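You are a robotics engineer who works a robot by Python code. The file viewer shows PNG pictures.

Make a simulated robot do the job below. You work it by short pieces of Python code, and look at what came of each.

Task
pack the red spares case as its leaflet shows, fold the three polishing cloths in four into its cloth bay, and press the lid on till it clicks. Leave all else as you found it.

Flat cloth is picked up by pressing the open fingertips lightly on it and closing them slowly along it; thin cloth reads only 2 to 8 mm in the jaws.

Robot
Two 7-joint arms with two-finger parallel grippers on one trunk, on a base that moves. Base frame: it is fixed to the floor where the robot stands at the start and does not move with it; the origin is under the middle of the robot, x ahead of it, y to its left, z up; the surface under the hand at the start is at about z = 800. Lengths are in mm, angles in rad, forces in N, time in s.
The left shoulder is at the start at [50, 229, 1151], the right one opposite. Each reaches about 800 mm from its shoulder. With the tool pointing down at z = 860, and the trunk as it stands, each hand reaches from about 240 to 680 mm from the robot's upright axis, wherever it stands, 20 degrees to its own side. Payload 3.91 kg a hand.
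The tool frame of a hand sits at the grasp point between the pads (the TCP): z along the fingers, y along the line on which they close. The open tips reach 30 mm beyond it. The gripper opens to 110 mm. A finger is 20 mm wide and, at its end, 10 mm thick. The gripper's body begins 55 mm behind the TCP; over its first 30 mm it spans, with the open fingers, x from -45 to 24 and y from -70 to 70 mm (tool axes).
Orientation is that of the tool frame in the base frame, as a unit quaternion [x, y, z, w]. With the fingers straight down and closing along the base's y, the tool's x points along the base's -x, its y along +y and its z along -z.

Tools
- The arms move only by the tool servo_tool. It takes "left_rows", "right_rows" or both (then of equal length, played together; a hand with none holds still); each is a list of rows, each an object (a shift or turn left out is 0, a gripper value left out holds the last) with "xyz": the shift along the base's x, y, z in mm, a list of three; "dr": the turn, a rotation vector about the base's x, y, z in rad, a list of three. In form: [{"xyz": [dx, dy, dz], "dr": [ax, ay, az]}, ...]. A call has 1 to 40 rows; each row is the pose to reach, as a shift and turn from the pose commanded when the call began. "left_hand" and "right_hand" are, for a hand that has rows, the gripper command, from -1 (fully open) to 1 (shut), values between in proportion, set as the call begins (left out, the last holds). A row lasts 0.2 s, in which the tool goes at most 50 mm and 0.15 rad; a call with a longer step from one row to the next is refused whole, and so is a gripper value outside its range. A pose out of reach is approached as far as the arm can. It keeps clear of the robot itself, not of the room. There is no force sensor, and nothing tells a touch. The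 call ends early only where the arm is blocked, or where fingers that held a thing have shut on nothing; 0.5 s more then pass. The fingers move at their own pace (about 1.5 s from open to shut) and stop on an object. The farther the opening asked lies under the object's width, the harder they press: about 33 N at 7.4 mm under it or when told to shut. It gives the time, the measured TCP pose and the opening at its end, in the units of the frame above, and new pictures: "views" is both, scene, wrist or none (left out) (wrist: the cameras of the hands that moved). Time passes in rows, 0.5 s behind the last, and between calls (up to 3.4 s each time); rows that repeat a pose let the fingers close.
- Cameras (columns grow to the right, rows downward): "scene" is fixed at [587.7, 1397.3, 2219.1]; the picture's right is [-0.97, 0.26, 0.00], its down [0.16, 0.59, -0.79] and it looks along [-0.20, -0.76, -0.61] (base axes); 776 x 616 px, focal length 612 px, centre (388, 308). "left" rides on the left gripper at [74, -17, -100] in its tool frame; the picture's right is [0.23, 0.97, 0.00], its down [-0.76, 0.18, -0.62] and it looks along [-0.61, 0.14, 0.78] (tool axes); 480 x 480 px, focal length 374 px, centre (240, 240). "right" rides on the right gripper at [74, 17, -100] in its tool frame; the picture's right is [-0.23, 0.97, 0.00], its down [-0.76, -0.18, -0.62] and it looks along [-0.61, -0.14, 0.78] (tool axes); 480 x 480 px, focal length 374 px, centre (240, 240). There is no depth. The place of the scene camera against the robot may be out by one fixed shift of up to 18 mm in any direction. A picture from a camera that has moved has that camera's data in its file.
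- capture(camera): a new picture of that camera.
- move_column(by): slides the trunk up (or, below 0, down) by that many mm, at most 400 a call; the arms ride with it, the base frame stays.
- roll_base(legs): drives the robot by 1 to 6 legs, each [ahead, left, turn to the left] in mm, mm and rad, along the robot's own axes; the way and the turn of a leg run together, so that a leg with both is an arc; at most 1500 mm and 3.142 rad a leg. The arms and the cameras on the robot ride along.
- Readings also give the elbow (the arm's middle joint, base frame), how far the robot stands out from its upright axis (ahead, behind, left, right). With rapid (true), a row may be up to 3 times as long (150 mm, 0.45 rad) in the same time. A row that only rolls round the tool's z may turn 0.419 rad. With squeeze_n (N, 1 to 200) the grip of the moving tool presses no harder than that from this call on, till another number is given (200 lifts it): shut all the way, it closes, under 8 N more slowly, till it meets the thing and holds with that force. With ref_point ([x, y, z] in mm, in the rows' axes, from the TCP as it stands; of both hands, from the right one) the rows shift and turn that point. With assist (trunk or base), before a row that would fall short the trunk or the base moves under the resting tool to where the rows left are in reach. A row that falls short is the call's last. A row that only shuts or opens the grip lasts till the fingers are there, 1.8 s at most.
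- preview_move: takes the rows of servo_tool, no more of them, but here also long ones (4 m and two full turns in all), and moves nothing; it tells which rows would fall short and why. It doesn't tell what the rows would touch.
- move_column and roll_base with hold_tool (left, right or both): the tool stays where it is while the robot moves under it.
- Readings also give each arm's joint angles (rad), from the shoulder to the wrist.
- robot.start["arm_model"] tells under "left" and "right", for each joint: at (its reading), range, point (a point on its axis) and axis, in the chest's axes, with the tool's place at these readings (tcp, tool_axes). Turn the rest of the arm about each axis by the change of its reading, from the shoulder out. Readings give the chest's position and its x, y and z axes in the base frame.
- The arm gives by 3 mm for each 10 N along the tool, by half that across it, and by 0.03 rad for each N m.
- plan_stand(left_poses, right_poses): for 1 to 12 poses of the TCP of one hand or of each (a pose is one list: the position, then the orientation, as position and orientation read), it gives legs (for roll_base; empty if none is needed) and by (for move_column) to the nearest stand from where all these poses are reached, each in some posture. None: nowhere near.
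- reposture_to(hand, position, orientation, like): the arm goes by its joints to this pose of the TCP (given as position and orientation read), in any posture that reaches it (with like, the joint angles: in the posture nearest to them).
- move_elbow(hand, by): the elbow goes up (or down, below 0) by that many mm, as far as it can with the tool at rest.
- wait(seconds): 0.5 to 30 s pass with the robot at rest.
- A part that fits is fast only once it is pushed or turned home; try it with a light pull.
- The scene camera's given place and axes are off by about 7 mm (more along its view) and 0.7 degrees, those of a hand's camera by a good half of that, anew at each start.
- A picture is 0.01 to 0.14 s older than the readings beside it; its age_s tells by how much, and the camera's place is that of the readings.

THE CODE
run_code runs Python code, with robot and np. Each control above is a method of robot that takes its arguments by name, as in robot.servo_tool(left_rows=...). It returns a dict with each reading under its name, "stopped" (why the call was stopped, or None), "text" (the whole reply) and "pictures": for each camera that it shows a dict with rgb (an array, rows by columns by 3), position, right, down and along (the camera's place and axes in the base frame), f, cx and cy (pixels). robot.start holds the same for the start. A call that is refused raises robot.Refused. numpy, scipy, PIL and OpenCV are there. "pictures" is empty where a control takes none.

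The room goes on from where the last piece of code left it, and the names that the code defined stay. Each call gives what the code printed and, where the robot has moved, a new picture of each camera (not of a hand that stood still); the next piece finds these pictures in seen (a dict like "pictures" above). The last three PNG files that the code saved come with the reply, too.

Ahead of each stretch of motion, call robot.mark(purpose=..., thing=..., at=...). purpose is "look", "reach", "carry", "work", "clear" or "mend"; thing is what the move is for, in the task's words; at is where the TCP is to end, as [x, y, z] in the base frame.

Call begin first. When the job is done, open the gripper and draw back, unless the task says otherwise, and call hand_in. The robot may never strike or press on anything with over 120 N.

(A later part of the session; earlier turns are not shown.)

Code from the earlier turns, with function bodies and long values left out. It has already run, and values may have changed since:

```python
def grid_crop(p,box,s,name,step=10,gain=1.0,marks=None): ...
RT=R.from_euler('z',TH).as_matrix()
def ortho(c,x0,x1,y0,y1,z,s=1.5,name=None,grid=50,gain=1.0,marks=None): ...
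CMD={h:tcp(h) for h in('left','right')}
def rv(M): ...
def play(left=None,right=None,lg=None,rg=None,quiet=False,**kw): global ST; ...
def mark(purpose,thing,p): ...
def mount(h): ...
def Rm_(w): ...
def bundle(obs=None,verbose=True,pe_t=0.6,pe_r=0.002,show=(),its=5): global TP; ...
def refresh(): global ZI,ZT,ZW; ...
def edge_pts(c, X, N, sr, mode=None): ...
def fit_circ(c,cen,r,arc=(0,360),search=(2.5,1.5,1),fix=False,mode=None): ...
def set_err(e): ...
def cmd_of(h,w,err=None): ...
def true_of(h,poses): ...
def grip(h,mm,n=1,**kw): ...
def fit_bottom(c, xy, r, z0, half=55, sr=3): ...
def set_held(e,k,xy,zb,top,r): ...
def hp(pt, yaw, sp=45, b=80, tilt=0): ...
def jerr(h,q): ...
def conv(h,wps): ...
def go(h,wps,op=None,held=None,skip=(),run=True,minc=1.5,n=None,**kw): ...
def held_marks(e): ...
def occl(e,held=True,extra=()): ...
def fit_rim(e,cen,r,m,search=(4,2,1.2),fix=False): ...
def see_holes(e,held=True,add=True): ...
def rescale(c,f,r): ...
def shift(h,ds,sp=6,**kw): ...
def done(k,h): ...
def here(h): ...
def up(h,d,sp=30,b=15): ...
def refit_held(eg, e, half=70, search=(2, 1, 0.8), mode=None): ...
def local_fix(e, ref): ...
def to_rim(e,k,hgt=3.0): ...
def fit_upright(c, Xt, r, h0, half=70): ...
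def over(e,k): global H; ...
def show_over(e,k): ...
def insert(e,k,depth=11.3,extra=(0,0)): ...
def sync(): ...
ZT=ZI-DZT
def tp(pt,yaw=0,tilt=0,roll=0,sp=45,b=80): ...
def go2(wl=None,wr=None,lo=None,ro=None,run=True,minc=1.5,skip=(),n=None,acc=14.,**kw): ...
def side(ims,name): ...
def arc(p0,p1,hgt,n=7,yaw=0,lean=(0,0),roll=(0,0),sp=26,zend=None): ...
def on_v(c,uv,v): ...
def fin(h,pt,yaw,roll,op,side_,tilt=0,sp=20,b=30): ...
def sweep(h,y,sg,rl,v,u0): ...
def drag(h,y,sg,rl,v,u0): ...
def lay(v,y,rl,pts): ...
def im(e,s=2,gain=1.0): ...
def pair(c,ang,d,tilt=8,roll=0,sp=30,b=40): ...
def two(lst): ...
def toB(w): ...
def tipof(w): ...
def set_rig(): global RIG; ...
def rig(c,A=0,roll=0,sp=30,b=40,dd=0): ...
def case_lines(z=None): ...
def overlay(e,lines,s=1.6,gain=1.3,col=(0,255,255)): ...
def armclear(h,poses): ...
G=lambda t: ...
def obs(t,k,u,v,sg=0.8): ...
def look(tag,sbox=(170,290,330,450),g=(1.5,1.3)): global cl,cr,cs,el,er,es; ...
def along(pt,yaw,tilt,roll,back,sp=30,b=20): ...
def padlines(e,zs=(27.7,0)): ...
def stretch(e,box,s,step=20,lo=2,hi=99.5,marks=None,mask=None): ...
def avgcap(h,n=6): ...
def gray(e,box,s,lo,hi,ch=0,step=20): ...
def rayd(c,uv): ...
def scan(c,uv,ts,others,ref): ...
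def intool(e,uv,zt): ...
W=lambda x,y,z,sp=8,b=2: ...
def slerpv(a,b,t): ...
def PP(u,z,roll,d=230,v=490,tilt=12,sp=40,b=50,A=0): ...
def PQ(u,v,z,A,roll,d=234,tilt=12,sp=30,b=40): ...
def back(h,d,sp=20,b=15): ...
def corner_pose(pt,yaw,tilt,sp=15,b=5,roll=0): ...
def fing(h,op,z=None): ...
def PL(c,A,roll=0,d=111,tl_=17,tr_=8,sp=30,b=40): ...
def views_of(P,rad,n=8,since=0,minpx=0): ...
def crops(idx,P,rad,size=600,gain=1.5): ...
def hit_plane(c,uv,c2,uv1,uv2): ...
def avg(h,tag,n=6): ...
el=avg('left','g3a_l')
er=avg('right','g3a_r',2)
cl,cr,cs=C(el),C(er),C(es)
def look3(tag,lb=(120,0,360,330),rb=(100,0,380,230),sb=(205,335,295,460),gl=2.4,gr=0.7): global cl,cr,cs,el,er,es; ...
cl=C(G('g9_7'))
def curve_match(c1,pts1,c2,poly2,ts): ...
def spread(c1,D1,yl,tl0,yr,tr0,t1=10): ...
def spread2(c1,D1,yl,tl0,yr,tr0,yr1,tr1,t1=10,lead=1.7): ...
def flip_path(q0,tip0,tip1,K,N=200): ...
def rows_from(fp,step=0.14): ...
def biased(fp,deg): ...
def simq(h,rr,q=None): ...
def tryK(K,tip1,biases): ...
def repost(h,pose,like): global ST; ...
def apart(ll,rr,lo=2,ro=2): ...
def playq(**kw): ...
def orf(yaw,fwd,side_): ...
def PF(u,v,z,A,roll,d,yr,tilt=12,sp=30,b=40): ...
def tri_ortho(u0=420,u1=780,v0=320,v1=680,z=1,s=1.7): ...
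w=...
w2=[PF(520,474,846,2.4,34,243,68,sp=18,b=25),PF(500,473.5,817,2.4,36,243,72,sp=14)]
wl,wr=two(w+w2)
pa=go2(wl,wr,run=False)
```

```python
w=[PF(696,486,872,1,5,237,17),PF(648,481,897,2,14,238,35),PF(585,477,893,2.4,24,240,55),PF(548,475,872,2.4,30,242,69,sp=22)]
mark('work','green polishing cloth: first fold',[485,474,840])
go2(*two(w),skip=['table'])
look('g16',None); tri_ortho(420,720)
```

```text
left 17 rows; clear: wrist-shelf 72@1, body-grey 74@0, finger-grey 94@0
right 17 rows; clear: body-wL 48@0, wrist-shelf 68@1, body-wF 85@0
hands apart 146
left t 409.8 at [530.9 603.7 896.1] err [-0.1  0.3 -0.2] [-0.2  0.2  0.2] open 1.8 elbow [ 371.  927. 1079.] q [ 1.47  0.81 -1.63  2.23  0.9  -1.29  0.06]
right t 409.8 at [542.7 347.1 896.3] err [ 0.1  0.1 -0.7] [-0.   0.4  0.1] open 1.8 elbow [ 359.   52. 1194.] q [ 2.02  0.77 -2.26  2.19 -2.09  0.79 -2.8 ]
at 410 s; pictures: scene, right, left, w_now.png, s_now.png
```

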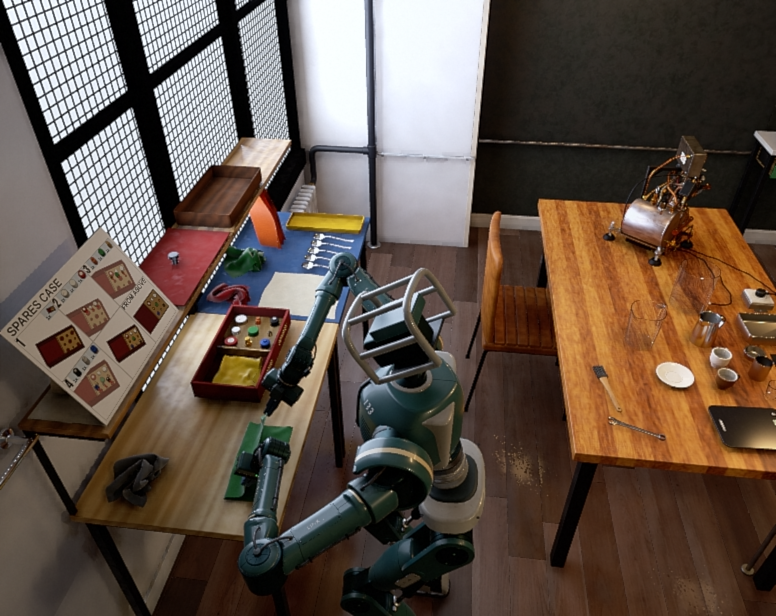

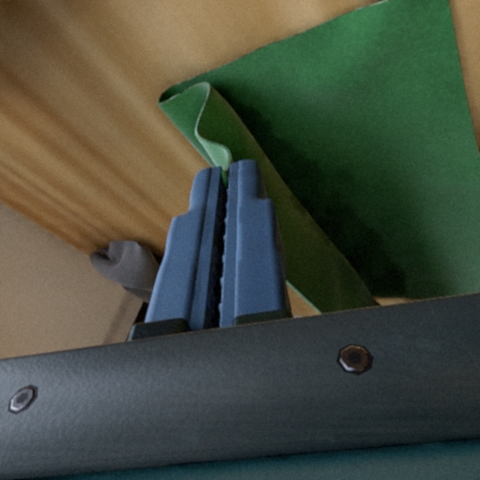

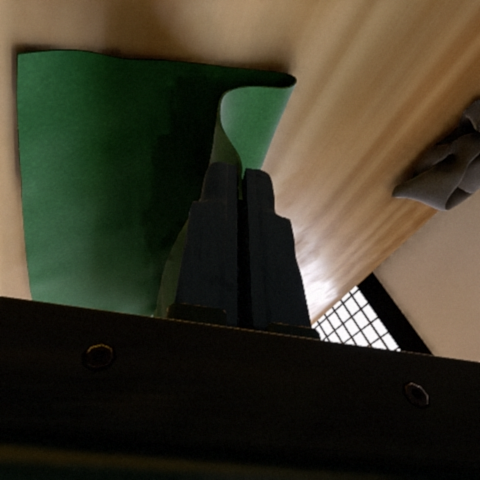

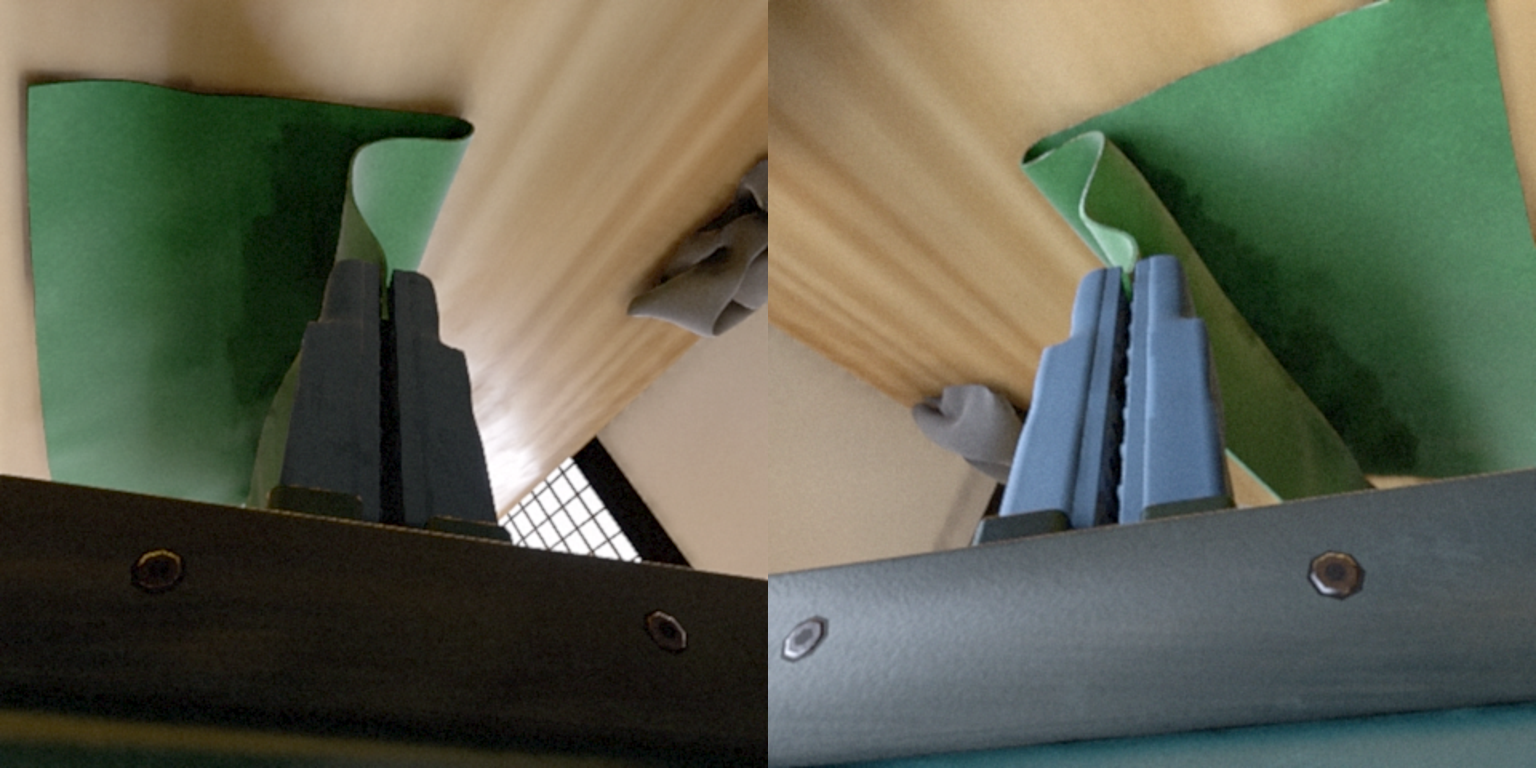

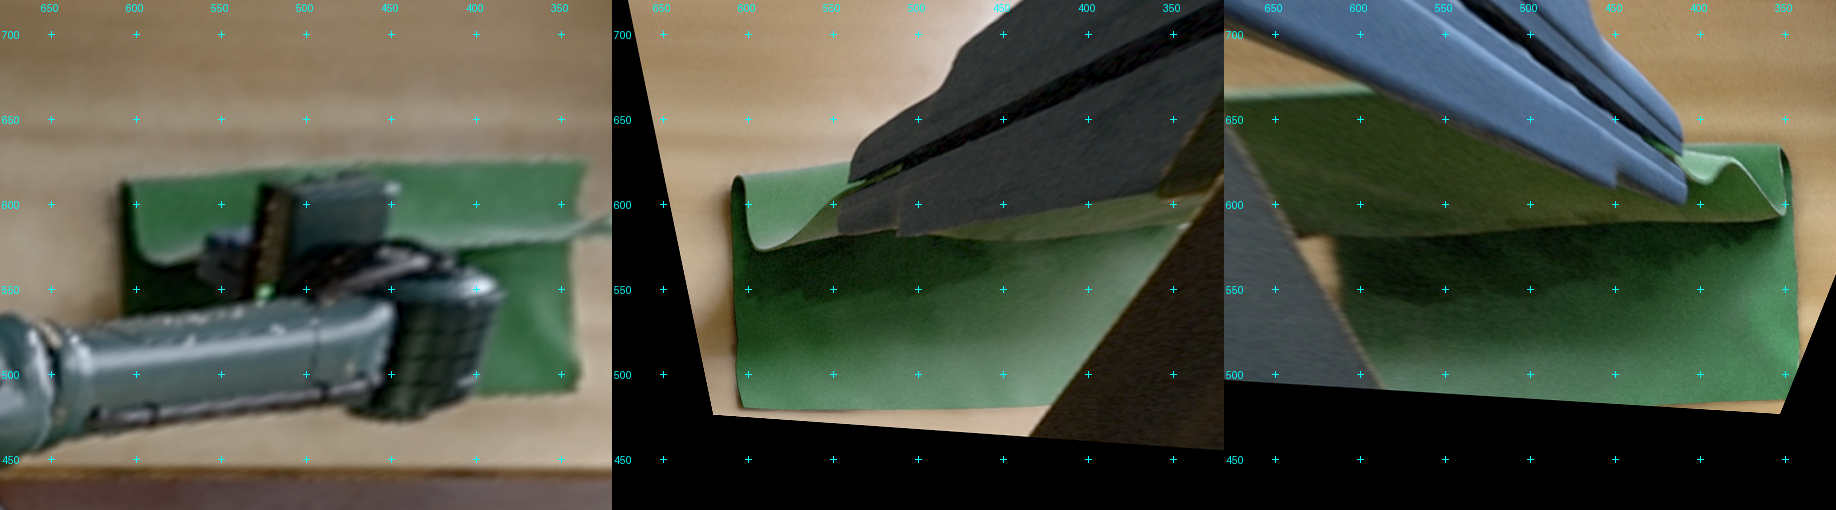

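```python
w2=[PF(523,473,846,1.8,34,244,80,sp=18,b=25),PF(504.5,472.3,817,1.2,36,245,87,sp=14)]
pa=go2(*two(w2),run=False)
go2(*two(w2))
look('g17',None); tri_ortho(420,720,z=3)
```

```text
left 8 rows; clear: finger-table 10@7, body-table 57@7, cam-table 78@7
right 8 rows; clear: finger-table 10@7, body-table 52@7, cam-table 74@7
hands apart 159
every row is in reach
left 8 rows; clear: finger-table 10@7, body-table 57@7, cam-table 78@7
right 8 rows; clear: finger-table 10@7, body-table 52@7, cam-table 74@7
hands apart 159
left t 412.0 at [487.3 601.6 839.1] err [-0.8 -0.6 -0.3] [ 0.1 -0.1 -0.1] open 1.8 elbow [ 362.  926. 1036.] q [ 1.28  0.81 -1.76  2.35  0.48 -1.34  0.25]
right t 412.0 at [493.8 344.1 840.1] err [-0.4  0.9 -0. ] [-0.1  0.1  0.1] open 1.8 elbow [ 369.   49. 1153.] q [ 1.84  0.78 -2.36  2.35 -2.66  0.93 -2.7 ]
at 412 s; pictures: scene, right, left, w_now.png, s_now.png
```

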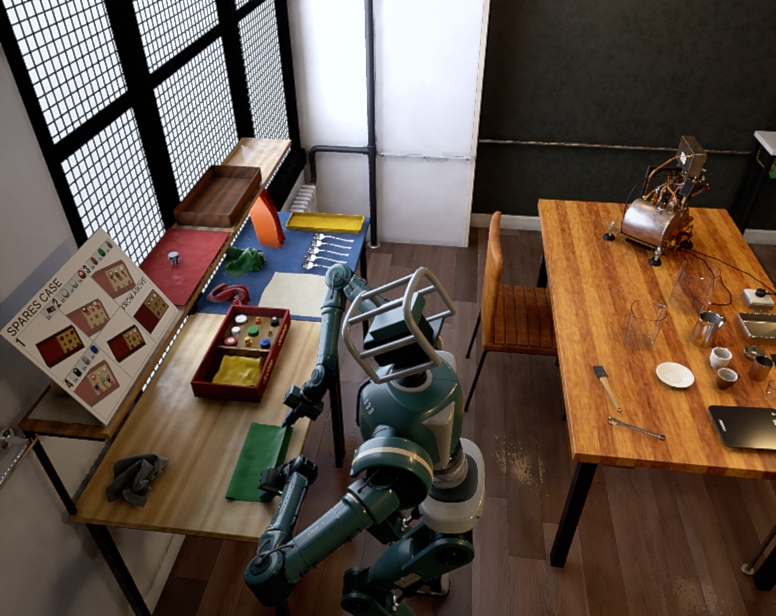

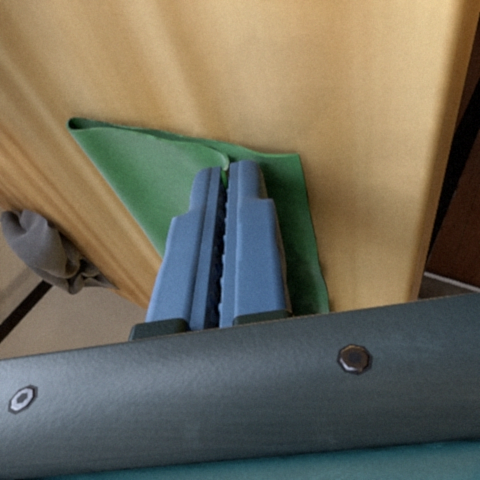

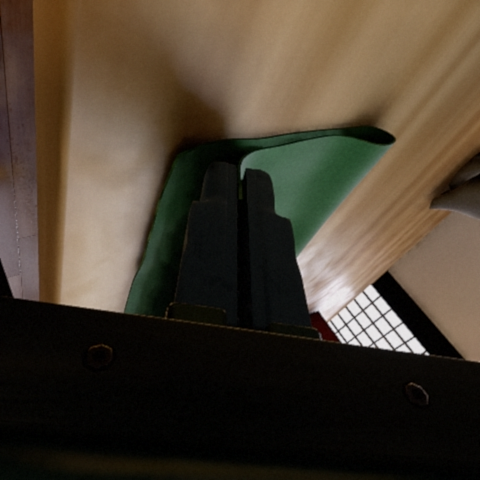

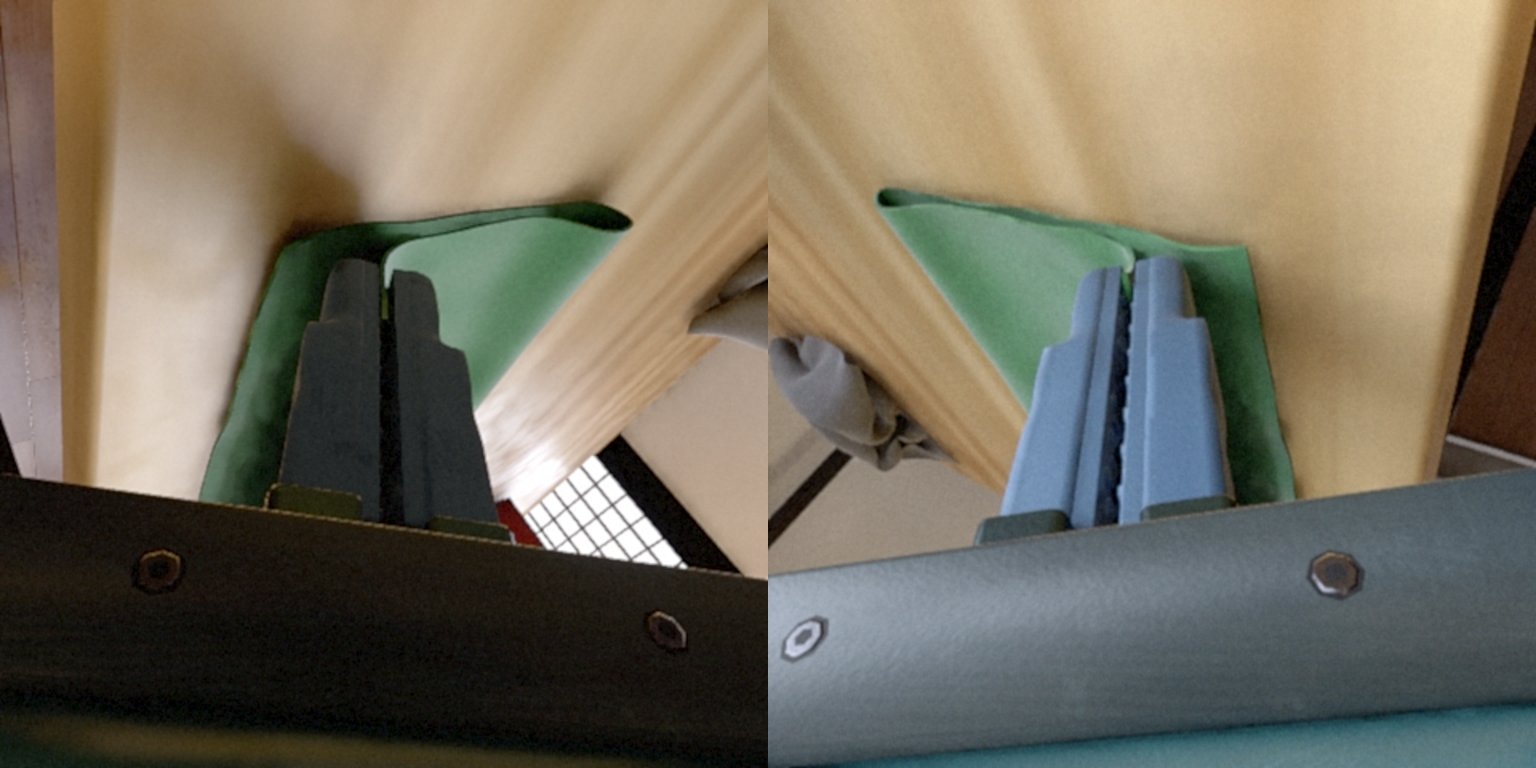

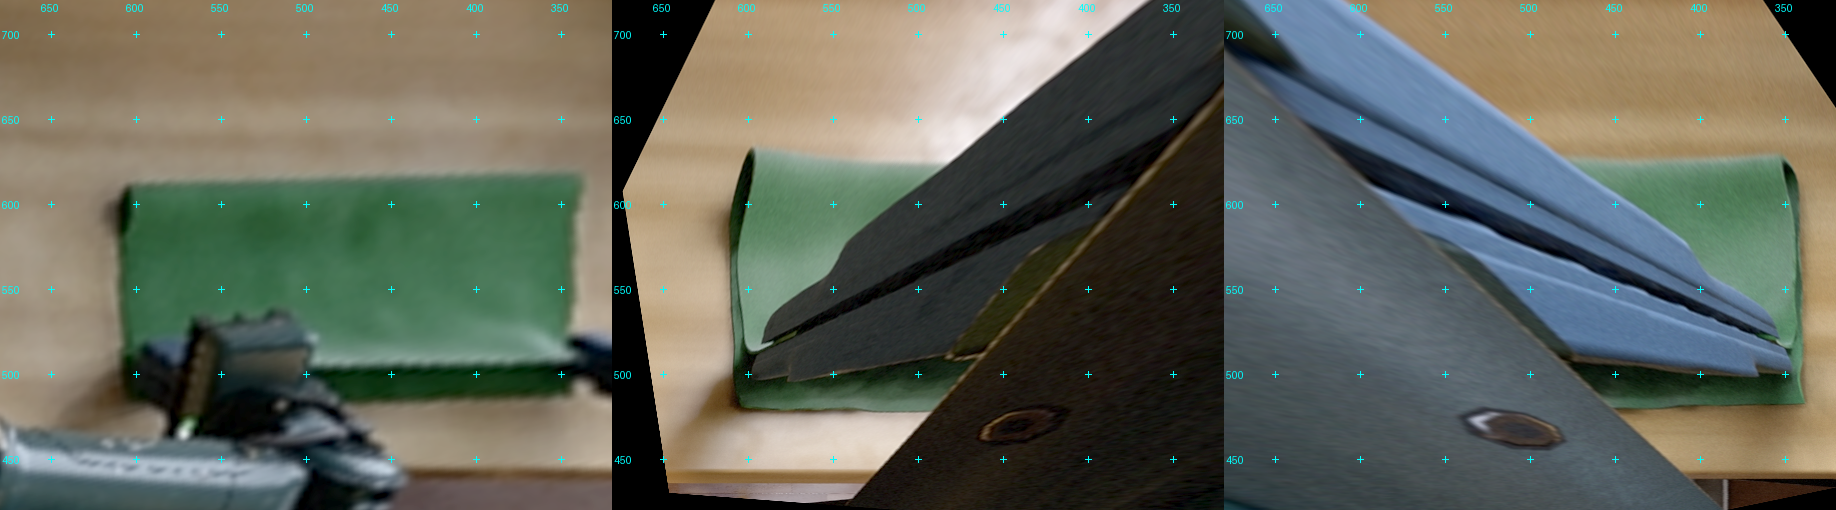

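```python
mark('clear','green polishing cloth: let go of the corners',[470,474,862])
pa=go2([back('left',28)],[back('right',28)],run=False,skip=['table'])
play(left=[CMD['left']],right=[CMD['right']],lg=14,rg=14,quiet=True)
go2([back('left',28)],[back('right',28)],skip=['table'])
look('g18',None); tri_ortho(420,720,z=3)
```

```text
left 3 rows; clear: finger-grey 307@0, body-grey 314@0, body-shelf 336@0
right 3 rows; clear: body-wF 124@0, body-wL 124@0, finger-wF 131@0
hands apart 179
every row is in reach
left 3 rows; clear: finger-grey 302@0, body-grey 314@0, body-shelf 336@0
right 3 rows; clear: body-wF 124@0, body-wL 124@0, finger-wF 127@0
hands apart 179
left t 413.6 at [471.1 606.4 861. ] err [-0.3  0.  -0.5] [ 0.1 -0.   0. ] open 14.0 elbow [ 358.  932. 1045.] q [ 1.31  0.84 -1.73  2.44  0.52 -1.39  0.26]
right t 413.6 at [477.4 336.8 861.9] err [-0.7 -0.3 -0.3] [-0.2  0.2  0.2] open 14.0 elbow [ 354.   37. 1166.] q [ 1.92  0.84 -2.37  2.44 -2.62  0.96 -2.73]
at 414 s; pictures: scene, right, left, w_now.png, s_now.png
```

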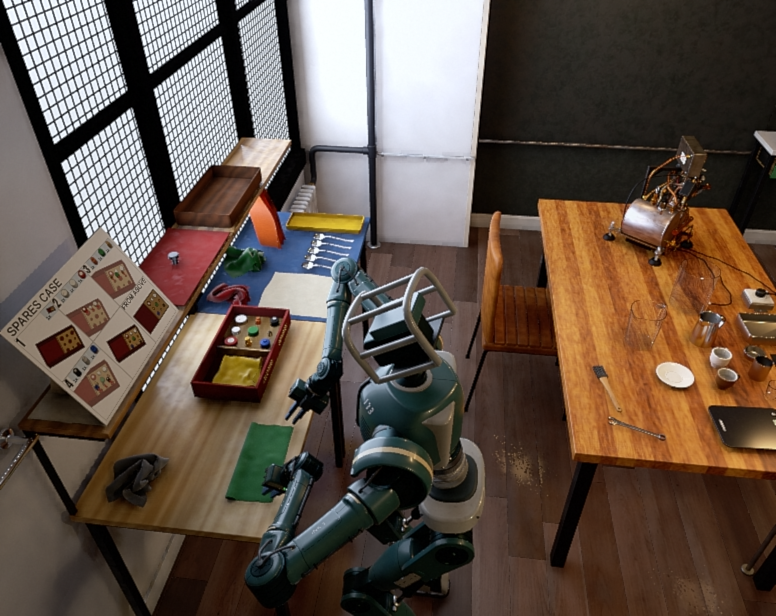

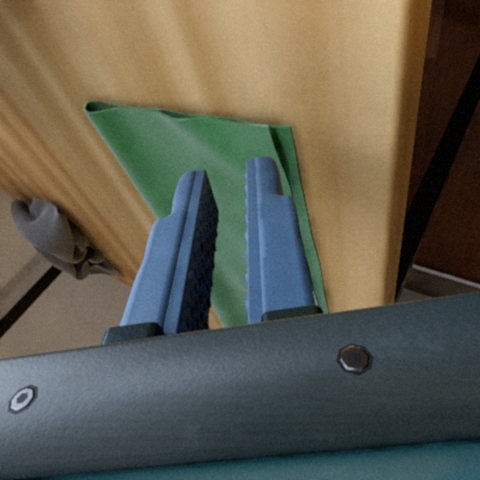

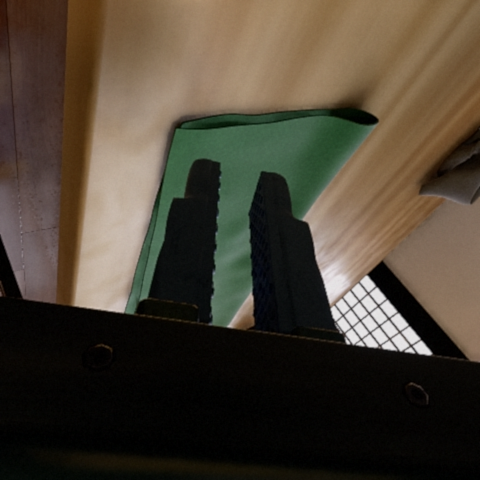

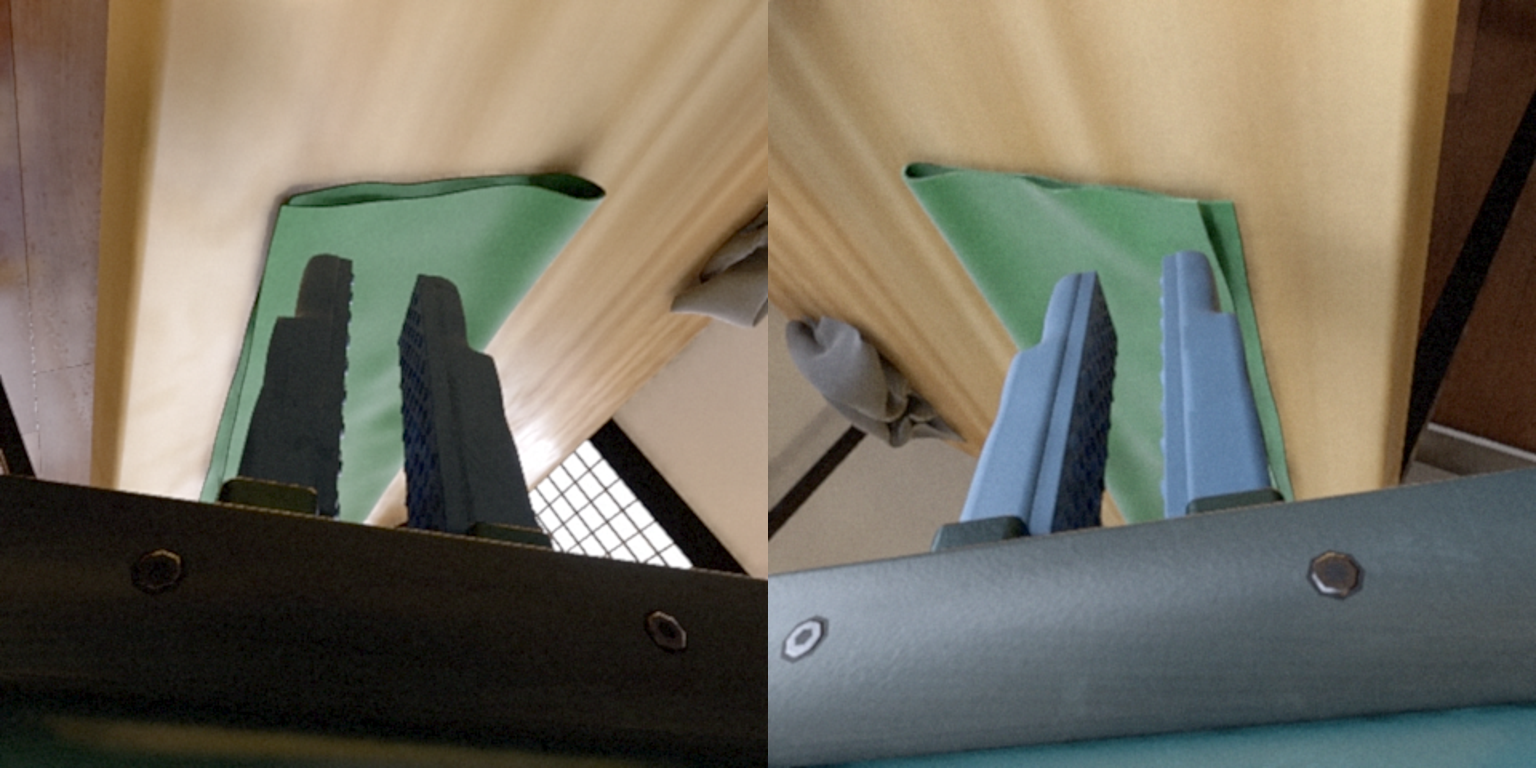

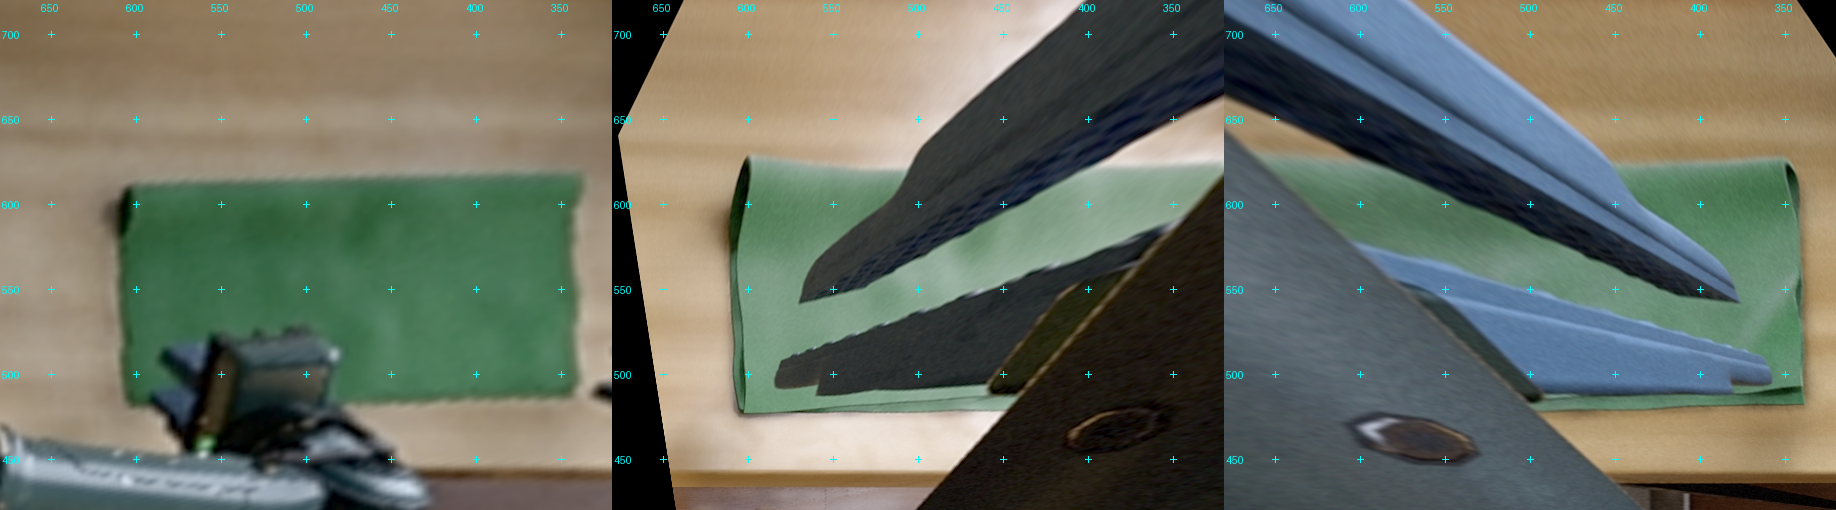

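```python
wl=[tp([478,590,ZT+75],-70,12,22,45,60),tp([470,560,ZT+75],-40,15,10,45,60),tp([475,510,ZT+55],-12,20,2,45,40),corner_pose([479,472.3,ZT+14],1,22,sp=30)]
wr=[tp([520,350,ZT+105],30,5,-12,45,60),tp([570,350,ZT+130],-35,0,0,45,60),tp([610,370,ZT+130],-100,0,0,45,60),tp([615,430,ZT+90],-150,6,0,45,50),tp([601,474.5,ZT+28],-178.8,8,0,30)]
pa=go2(wl,wr,lo=42,ro=42,run=False)
for h in pa: armclear(h,pa[h])
```

```text
left 40 rows; clear: finger-table 16@39, body-table 86@0, neck-table 105@39
right 40 rows; clear: finger-table 23@0, body-table 82@0, finger-wF 102@15
hands apart 64
right hand would fall short: row 26, 27, 28, 29, 30, 31, 32, 33, 34, 35, 36, 37, 38, 39, 40 (row 26: joint 3, 7 at its end (1 is at the shoulder); short by 4.0 mm and 3.089 rad; another posture of the arm reaches the last pose; with assist the robot looks for a place from which the rows are in reach)
left arm clear 147 @ 39 ik err 0.3 q end [ 1.17  0.24 -1.49  1.98  0.82 -1.75  1.66] elbow [426. 771. 988.]
right arm clear 96 @ 32 ik err 0.2 q end [ 1.82  0.   -2.26  1.11 -0.87  1.2   0.82] elbow [ 448.  273. 1170.]
at 414 s; pictures: scene
```

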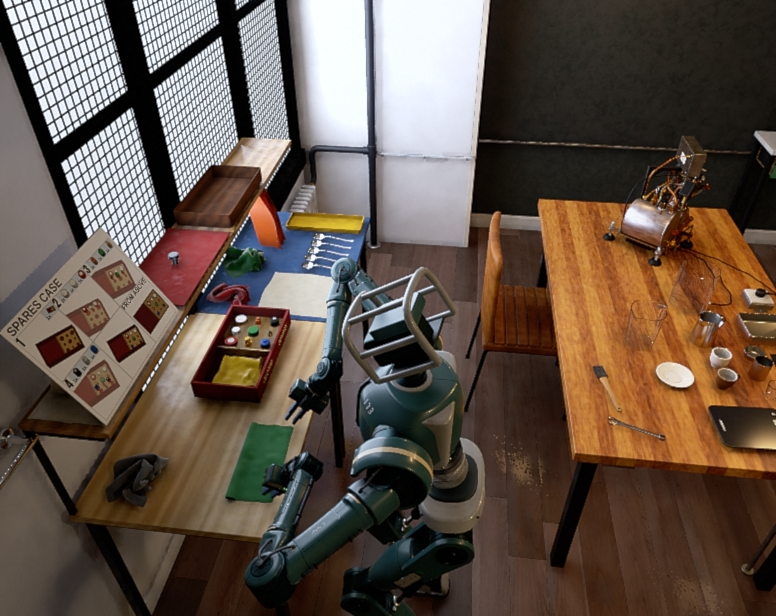

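```python
def rows_of(h,poses):
    p0,R0_=CMD[h]; out=[]; last=np.zeros(3)
    for p,Q in poses:
        r=rv(Q@R0_.T); n=np.linalg.norm(r)
        if n>1e-6:
            r=min((r*(n+k*2*np.pi)/n for k in(-1,0,1)),key=lambda x:np.linalg.norm(x-last))
        last=r; out.append(dict(xyz=[float(a) for a in RT@(p-p0)],dr=[float(a) for a in RT@r]))
    return out
pa=go2(wl,wr,lo=42,ro=42,run=False)
d=np.array([r['dr'] for r in rows_of('right',pa['right'])]); print(np.linalg.norm(np.diff(d,axis=0),axis=1).round(2))
```

```text
left 40 rows; clear: finger-table 16@39, body-table 86@0, neck-table 105@39
right 40 rows; clear: finger-table 23@0, body-table 82@0, finger-wF 102@15
hands apart 64
every row is in reach
[0.08 0.12 0.13 0.13 0.13 0.13 0.13 0.13 0.13 0.13 0.13 0.13 0.13 0.13 0.13 0.13 0.14 0.14 0.14 0.14 0.14 0.14 0.14 0.14 0.14 0.15 0.15 0.16 0.16 0.17 0.17
 0.17 0.15 0.14 0.13 0.13 0.14 0.12 0.05]
at 414 s; pictures: scene
```

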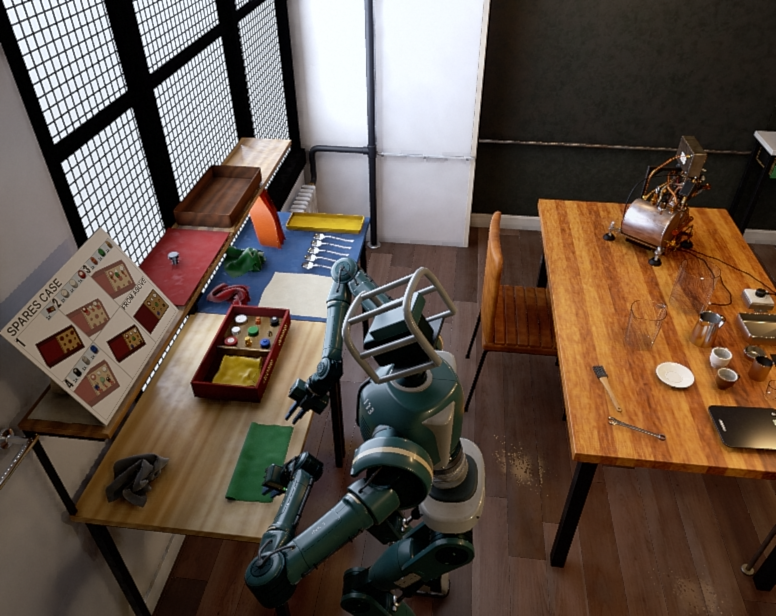

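```python
mark('reach','green polishing cloth: middle of the folded strip',[478,472,ZT+45])
try:
    go2(wl,wr,lo=42,ro=42)
except robot.Refused as ex:
    print('refused',ex)
    playq(left=pa['left'][:20],right=pa['right'][:20],lg=42,rg=42); playq(left=pa['left'][20:],right=pa['right'][20:])
look('g19',None)
side([ortho(cl,455,645,380,570,ZT+2.5,4.6,gain=1.8,grid=10),ortho(cr,455,645,380,570,ZT+3,4.6,gain=1.4,grid=10)],'s_now.png')
```

```text
left 40 rows; clear: finger-table 16@39, body-table 86@0, neck-table 105@39
right 40 rows; clear: finger-table 23@0, body-table 82@0, finger-wF 102@15
hands apart 64
left t 421.9 at [480.4 474.3 845. ] err [-0.3 -0.9 -0.1] [ 0.1 -0.   0.1] open 41.8 elbow [427. 771. 992.] q [ 1.19  0.24 -1.5   1.98  0.83 -1.74  1.67]
right t 421.9 at [608.1 473.4 857.3] err [-0.2  0.5 -0.9] [ 0.   0.  -0.2] open 41.8 elbow [ 449.  268. 1162.] q [ 1.79  0.02 -2.21  1.11 -0.93  1.23  0.84]
at 422 s; pictures: scene, right, left, w_now.png, s_now.png
```

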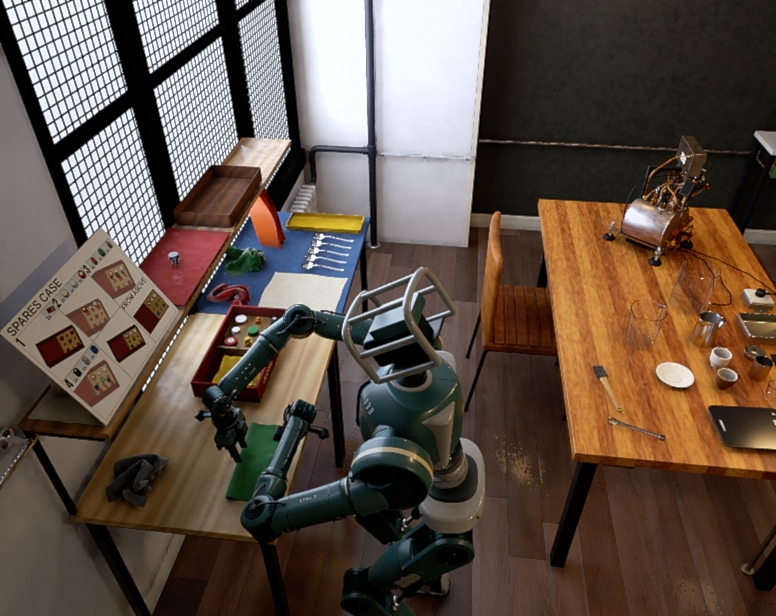

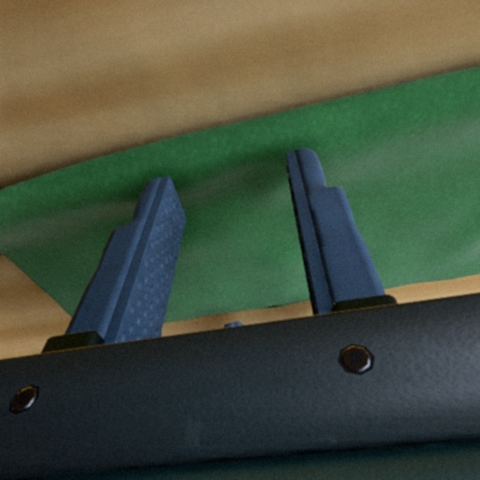

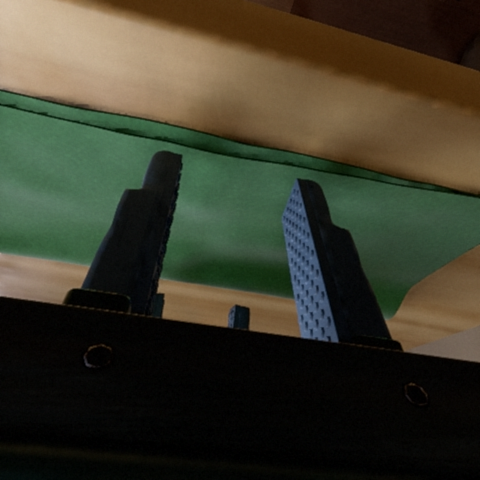

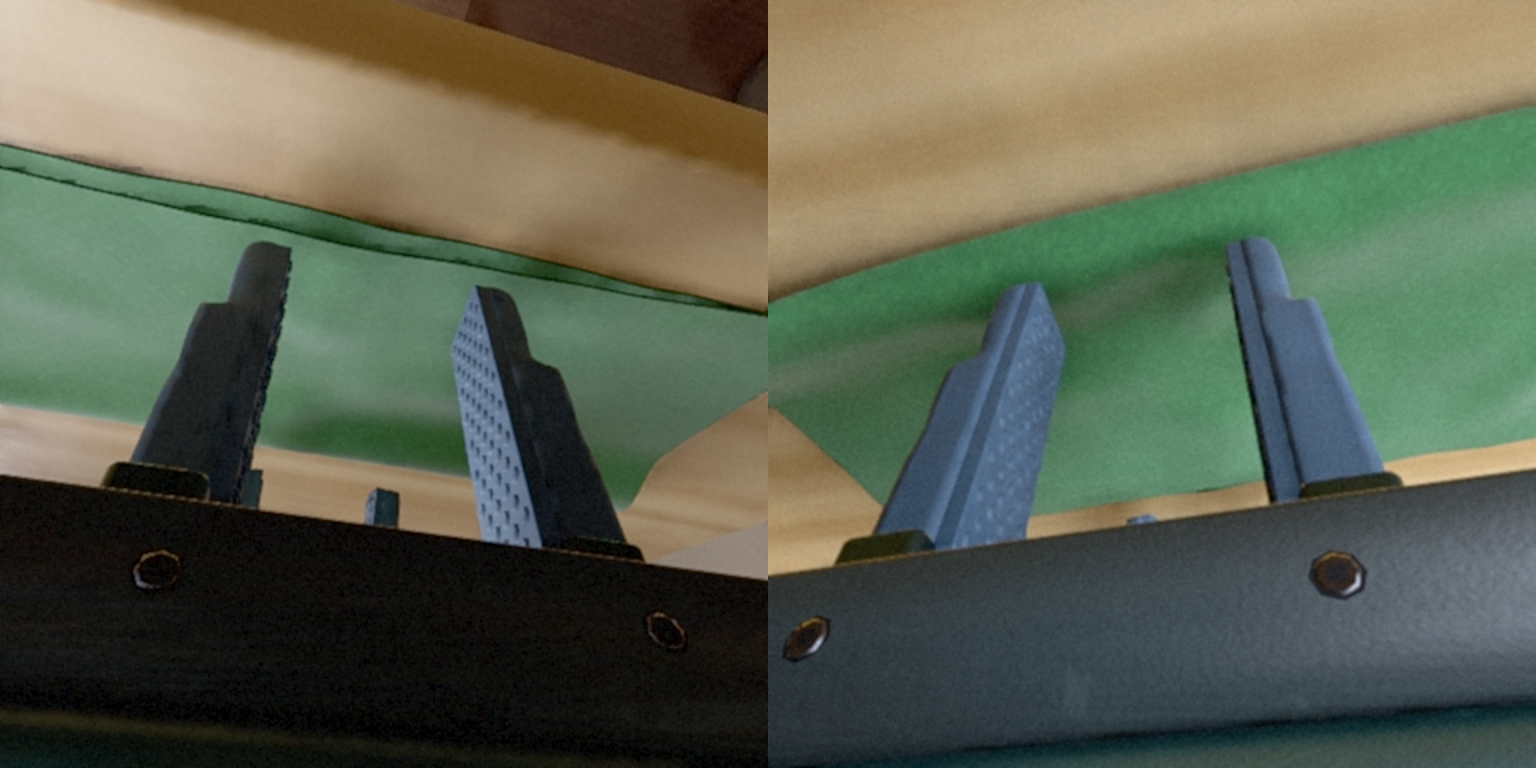

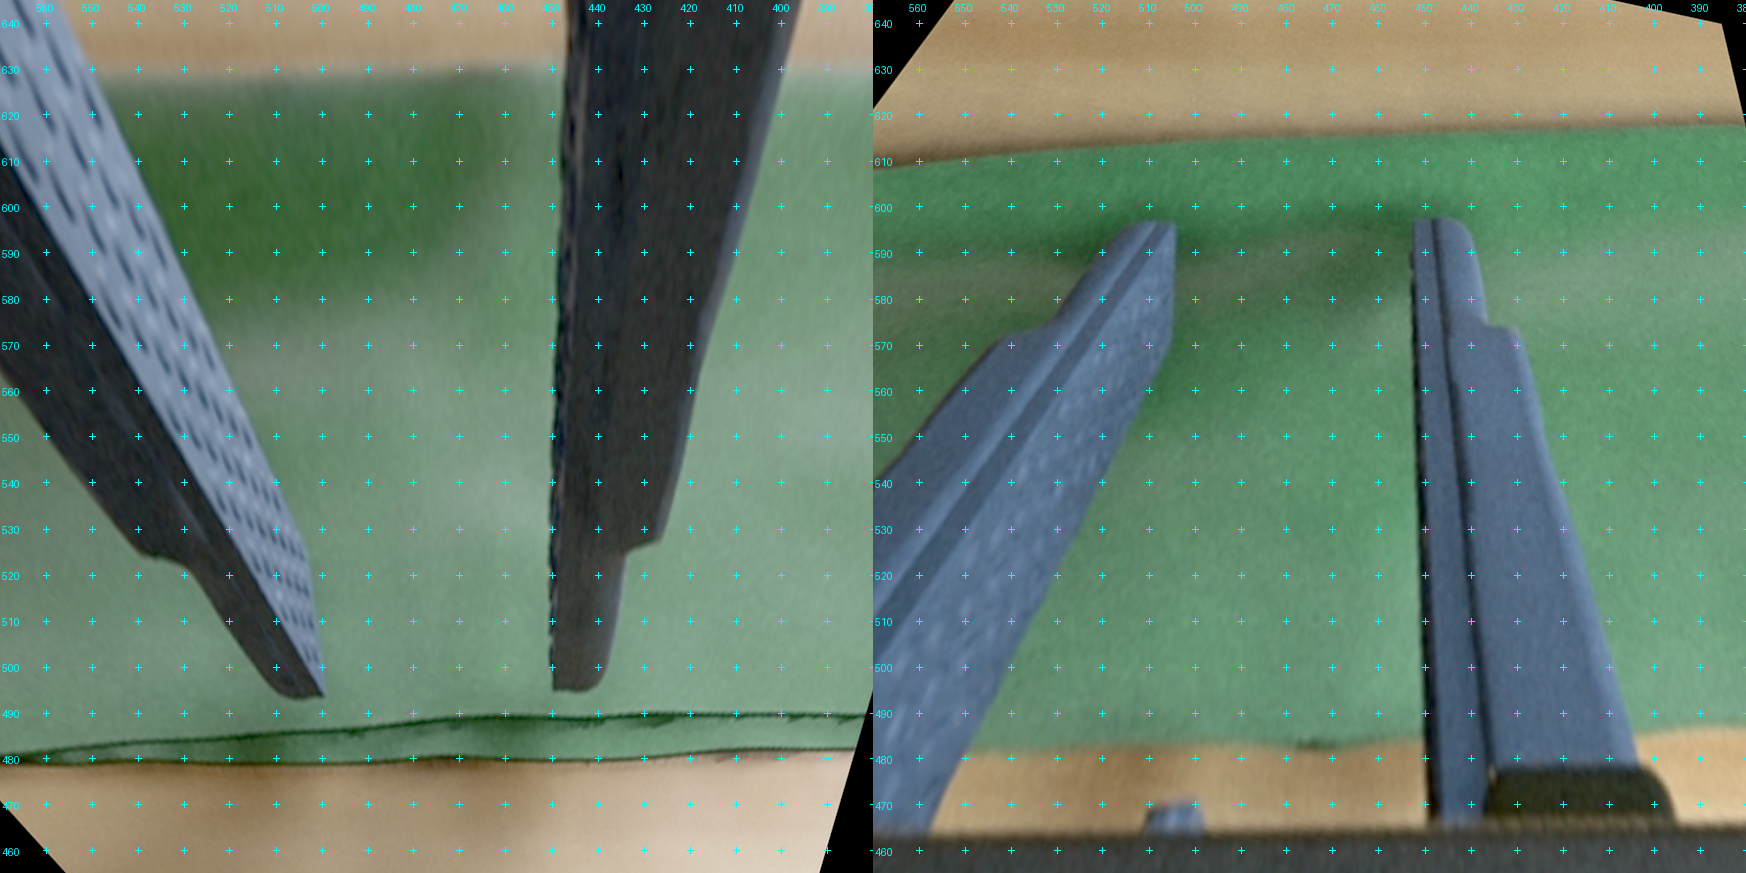

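```python
go2([corner_pose([480.3,472.5,ZT+6],1,22,sp=14,b=2),corner_pose([480.3,472.5,ZT+0.0],1,22,sp=5)],[tp([603,475,ZT+10],-178.6,8,0,14,2),tp([603,475,ZT+3.6],-178.6,8,0,5)],skip=['table'])
look('g20',None)
side([grid_crop(el,(120,90,380,290),3.6,None,20,gain=1.8),grid_crop(er,(120,90,380,290),3.6,None,20,gain=1.4)],'w_now.png')
```

```text
left 3 rows; clear: body-wF 187@2, body-wL 187@2, body-floor 213@2
right 3 rows; clear: cam-grey 111@2, wrist-shelf 135@0, body-wF 149@2
hands apart 69
left t 422.9 at [481.9 475.2 833.7] err [-0.1 -0.3  2.6] [ 0.1 -0.1  0.1] open 41.8 elbow [425. 772. 986.] q [ 1.17  0.25 -1.52  1.96  0.8  -1.72  1.66]
right t 422.9 at [610.1 473.1 835.3] err [-0.3 -0.3  1.6] [ 0.1 -0.1 -0.4] open 41.8 elbow [ 451.  271. 1147.] q [ 1.74  0.01 -2.22  1.08 -0.95  1.2   0.83]
at 423 s; pictures: scene, right, left, w_now.png
```

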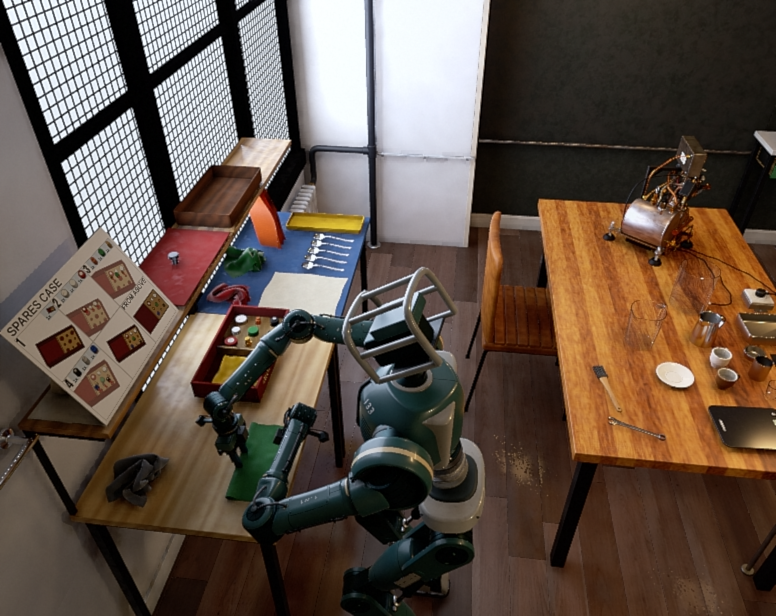

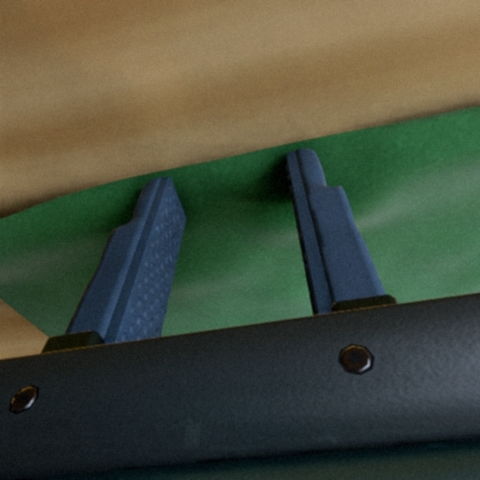

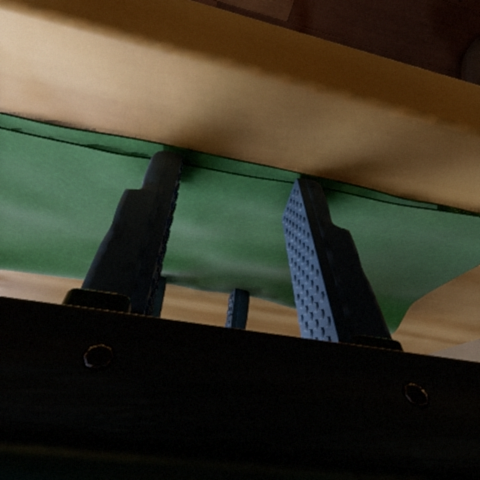

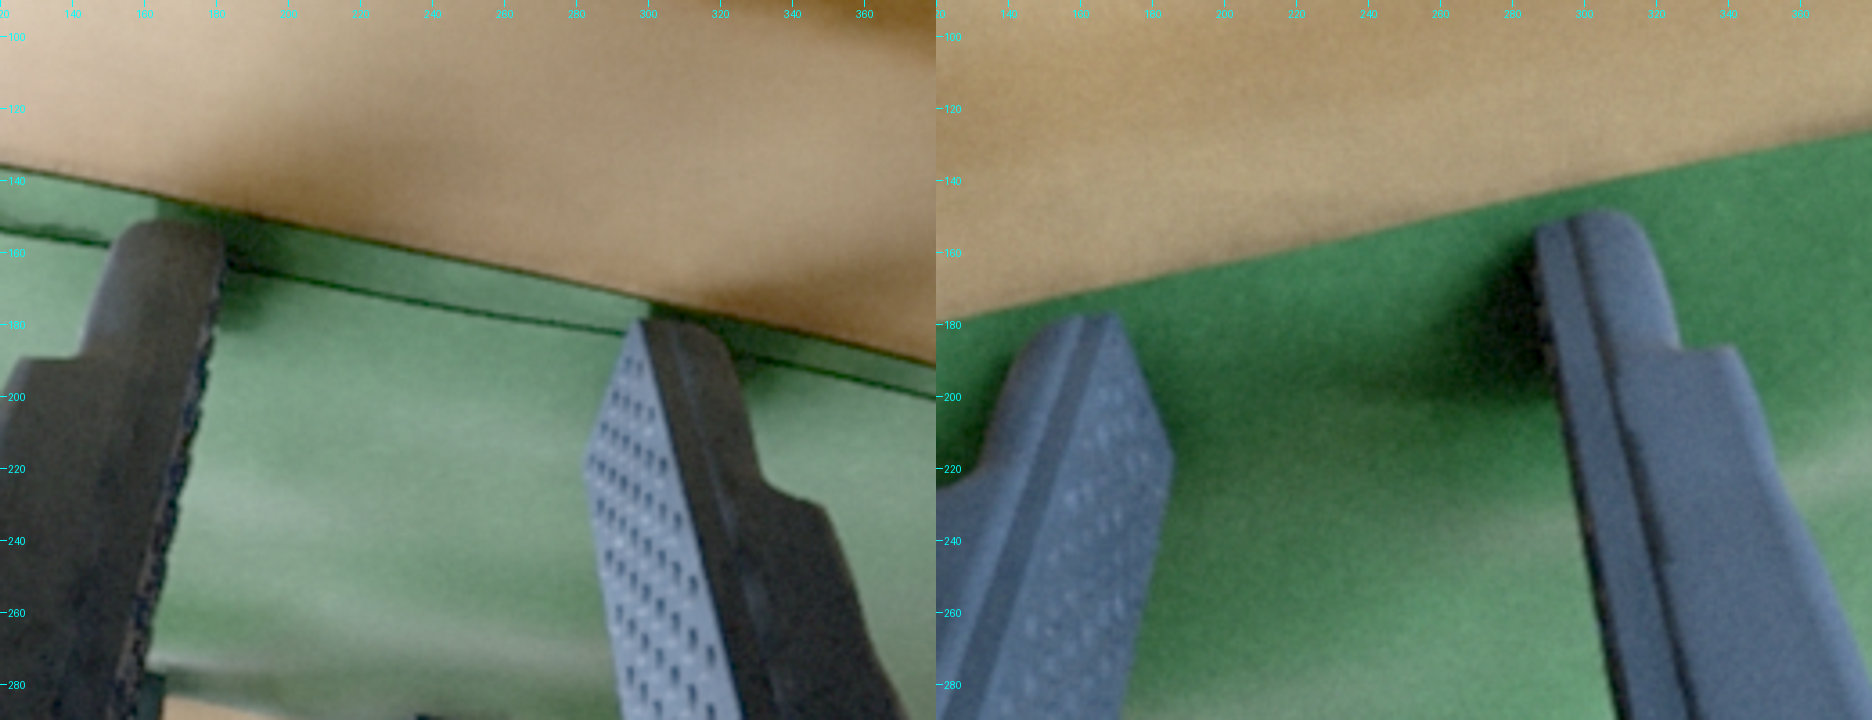

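```python
mark('work','green polishing cloth: pinch the middle line for the second fold',[480,473,ZT+30])
play(left=[CMD['left']],right=[CMD['right']],lg=29,rg=29,squeeze_n=25)
look('g21',None)
side([grid_crop(el,(120,90,380,290),3.6,None,20,gain=1.8),grid_crop(er,(120,90,380,290),3.6,None,20,gain=1.4)],'w_now.png')
```

```text
left t 423.6 at [482.  475.  833.7] err [ 0.  -0.4  2.6] [ 0.2 -0.3  0.2] open 28.4 elbow [425. 772. 986.] q [ 1.17  0.24 -1.52  1.96  0.8  -1.72  1.66]
right t 423.6 at [610.3 473.5 835.3] err [-0.1  0.1  1.6] [ 0.1 -0.3  0.1] open 28.4 elbow [ 451.  271. 1147.] q [ 1.75  0.01 -2.22  1.08 -0.95  1.2   0.83]
at 424 s; pictures: scene, right, left, w_now.png
```

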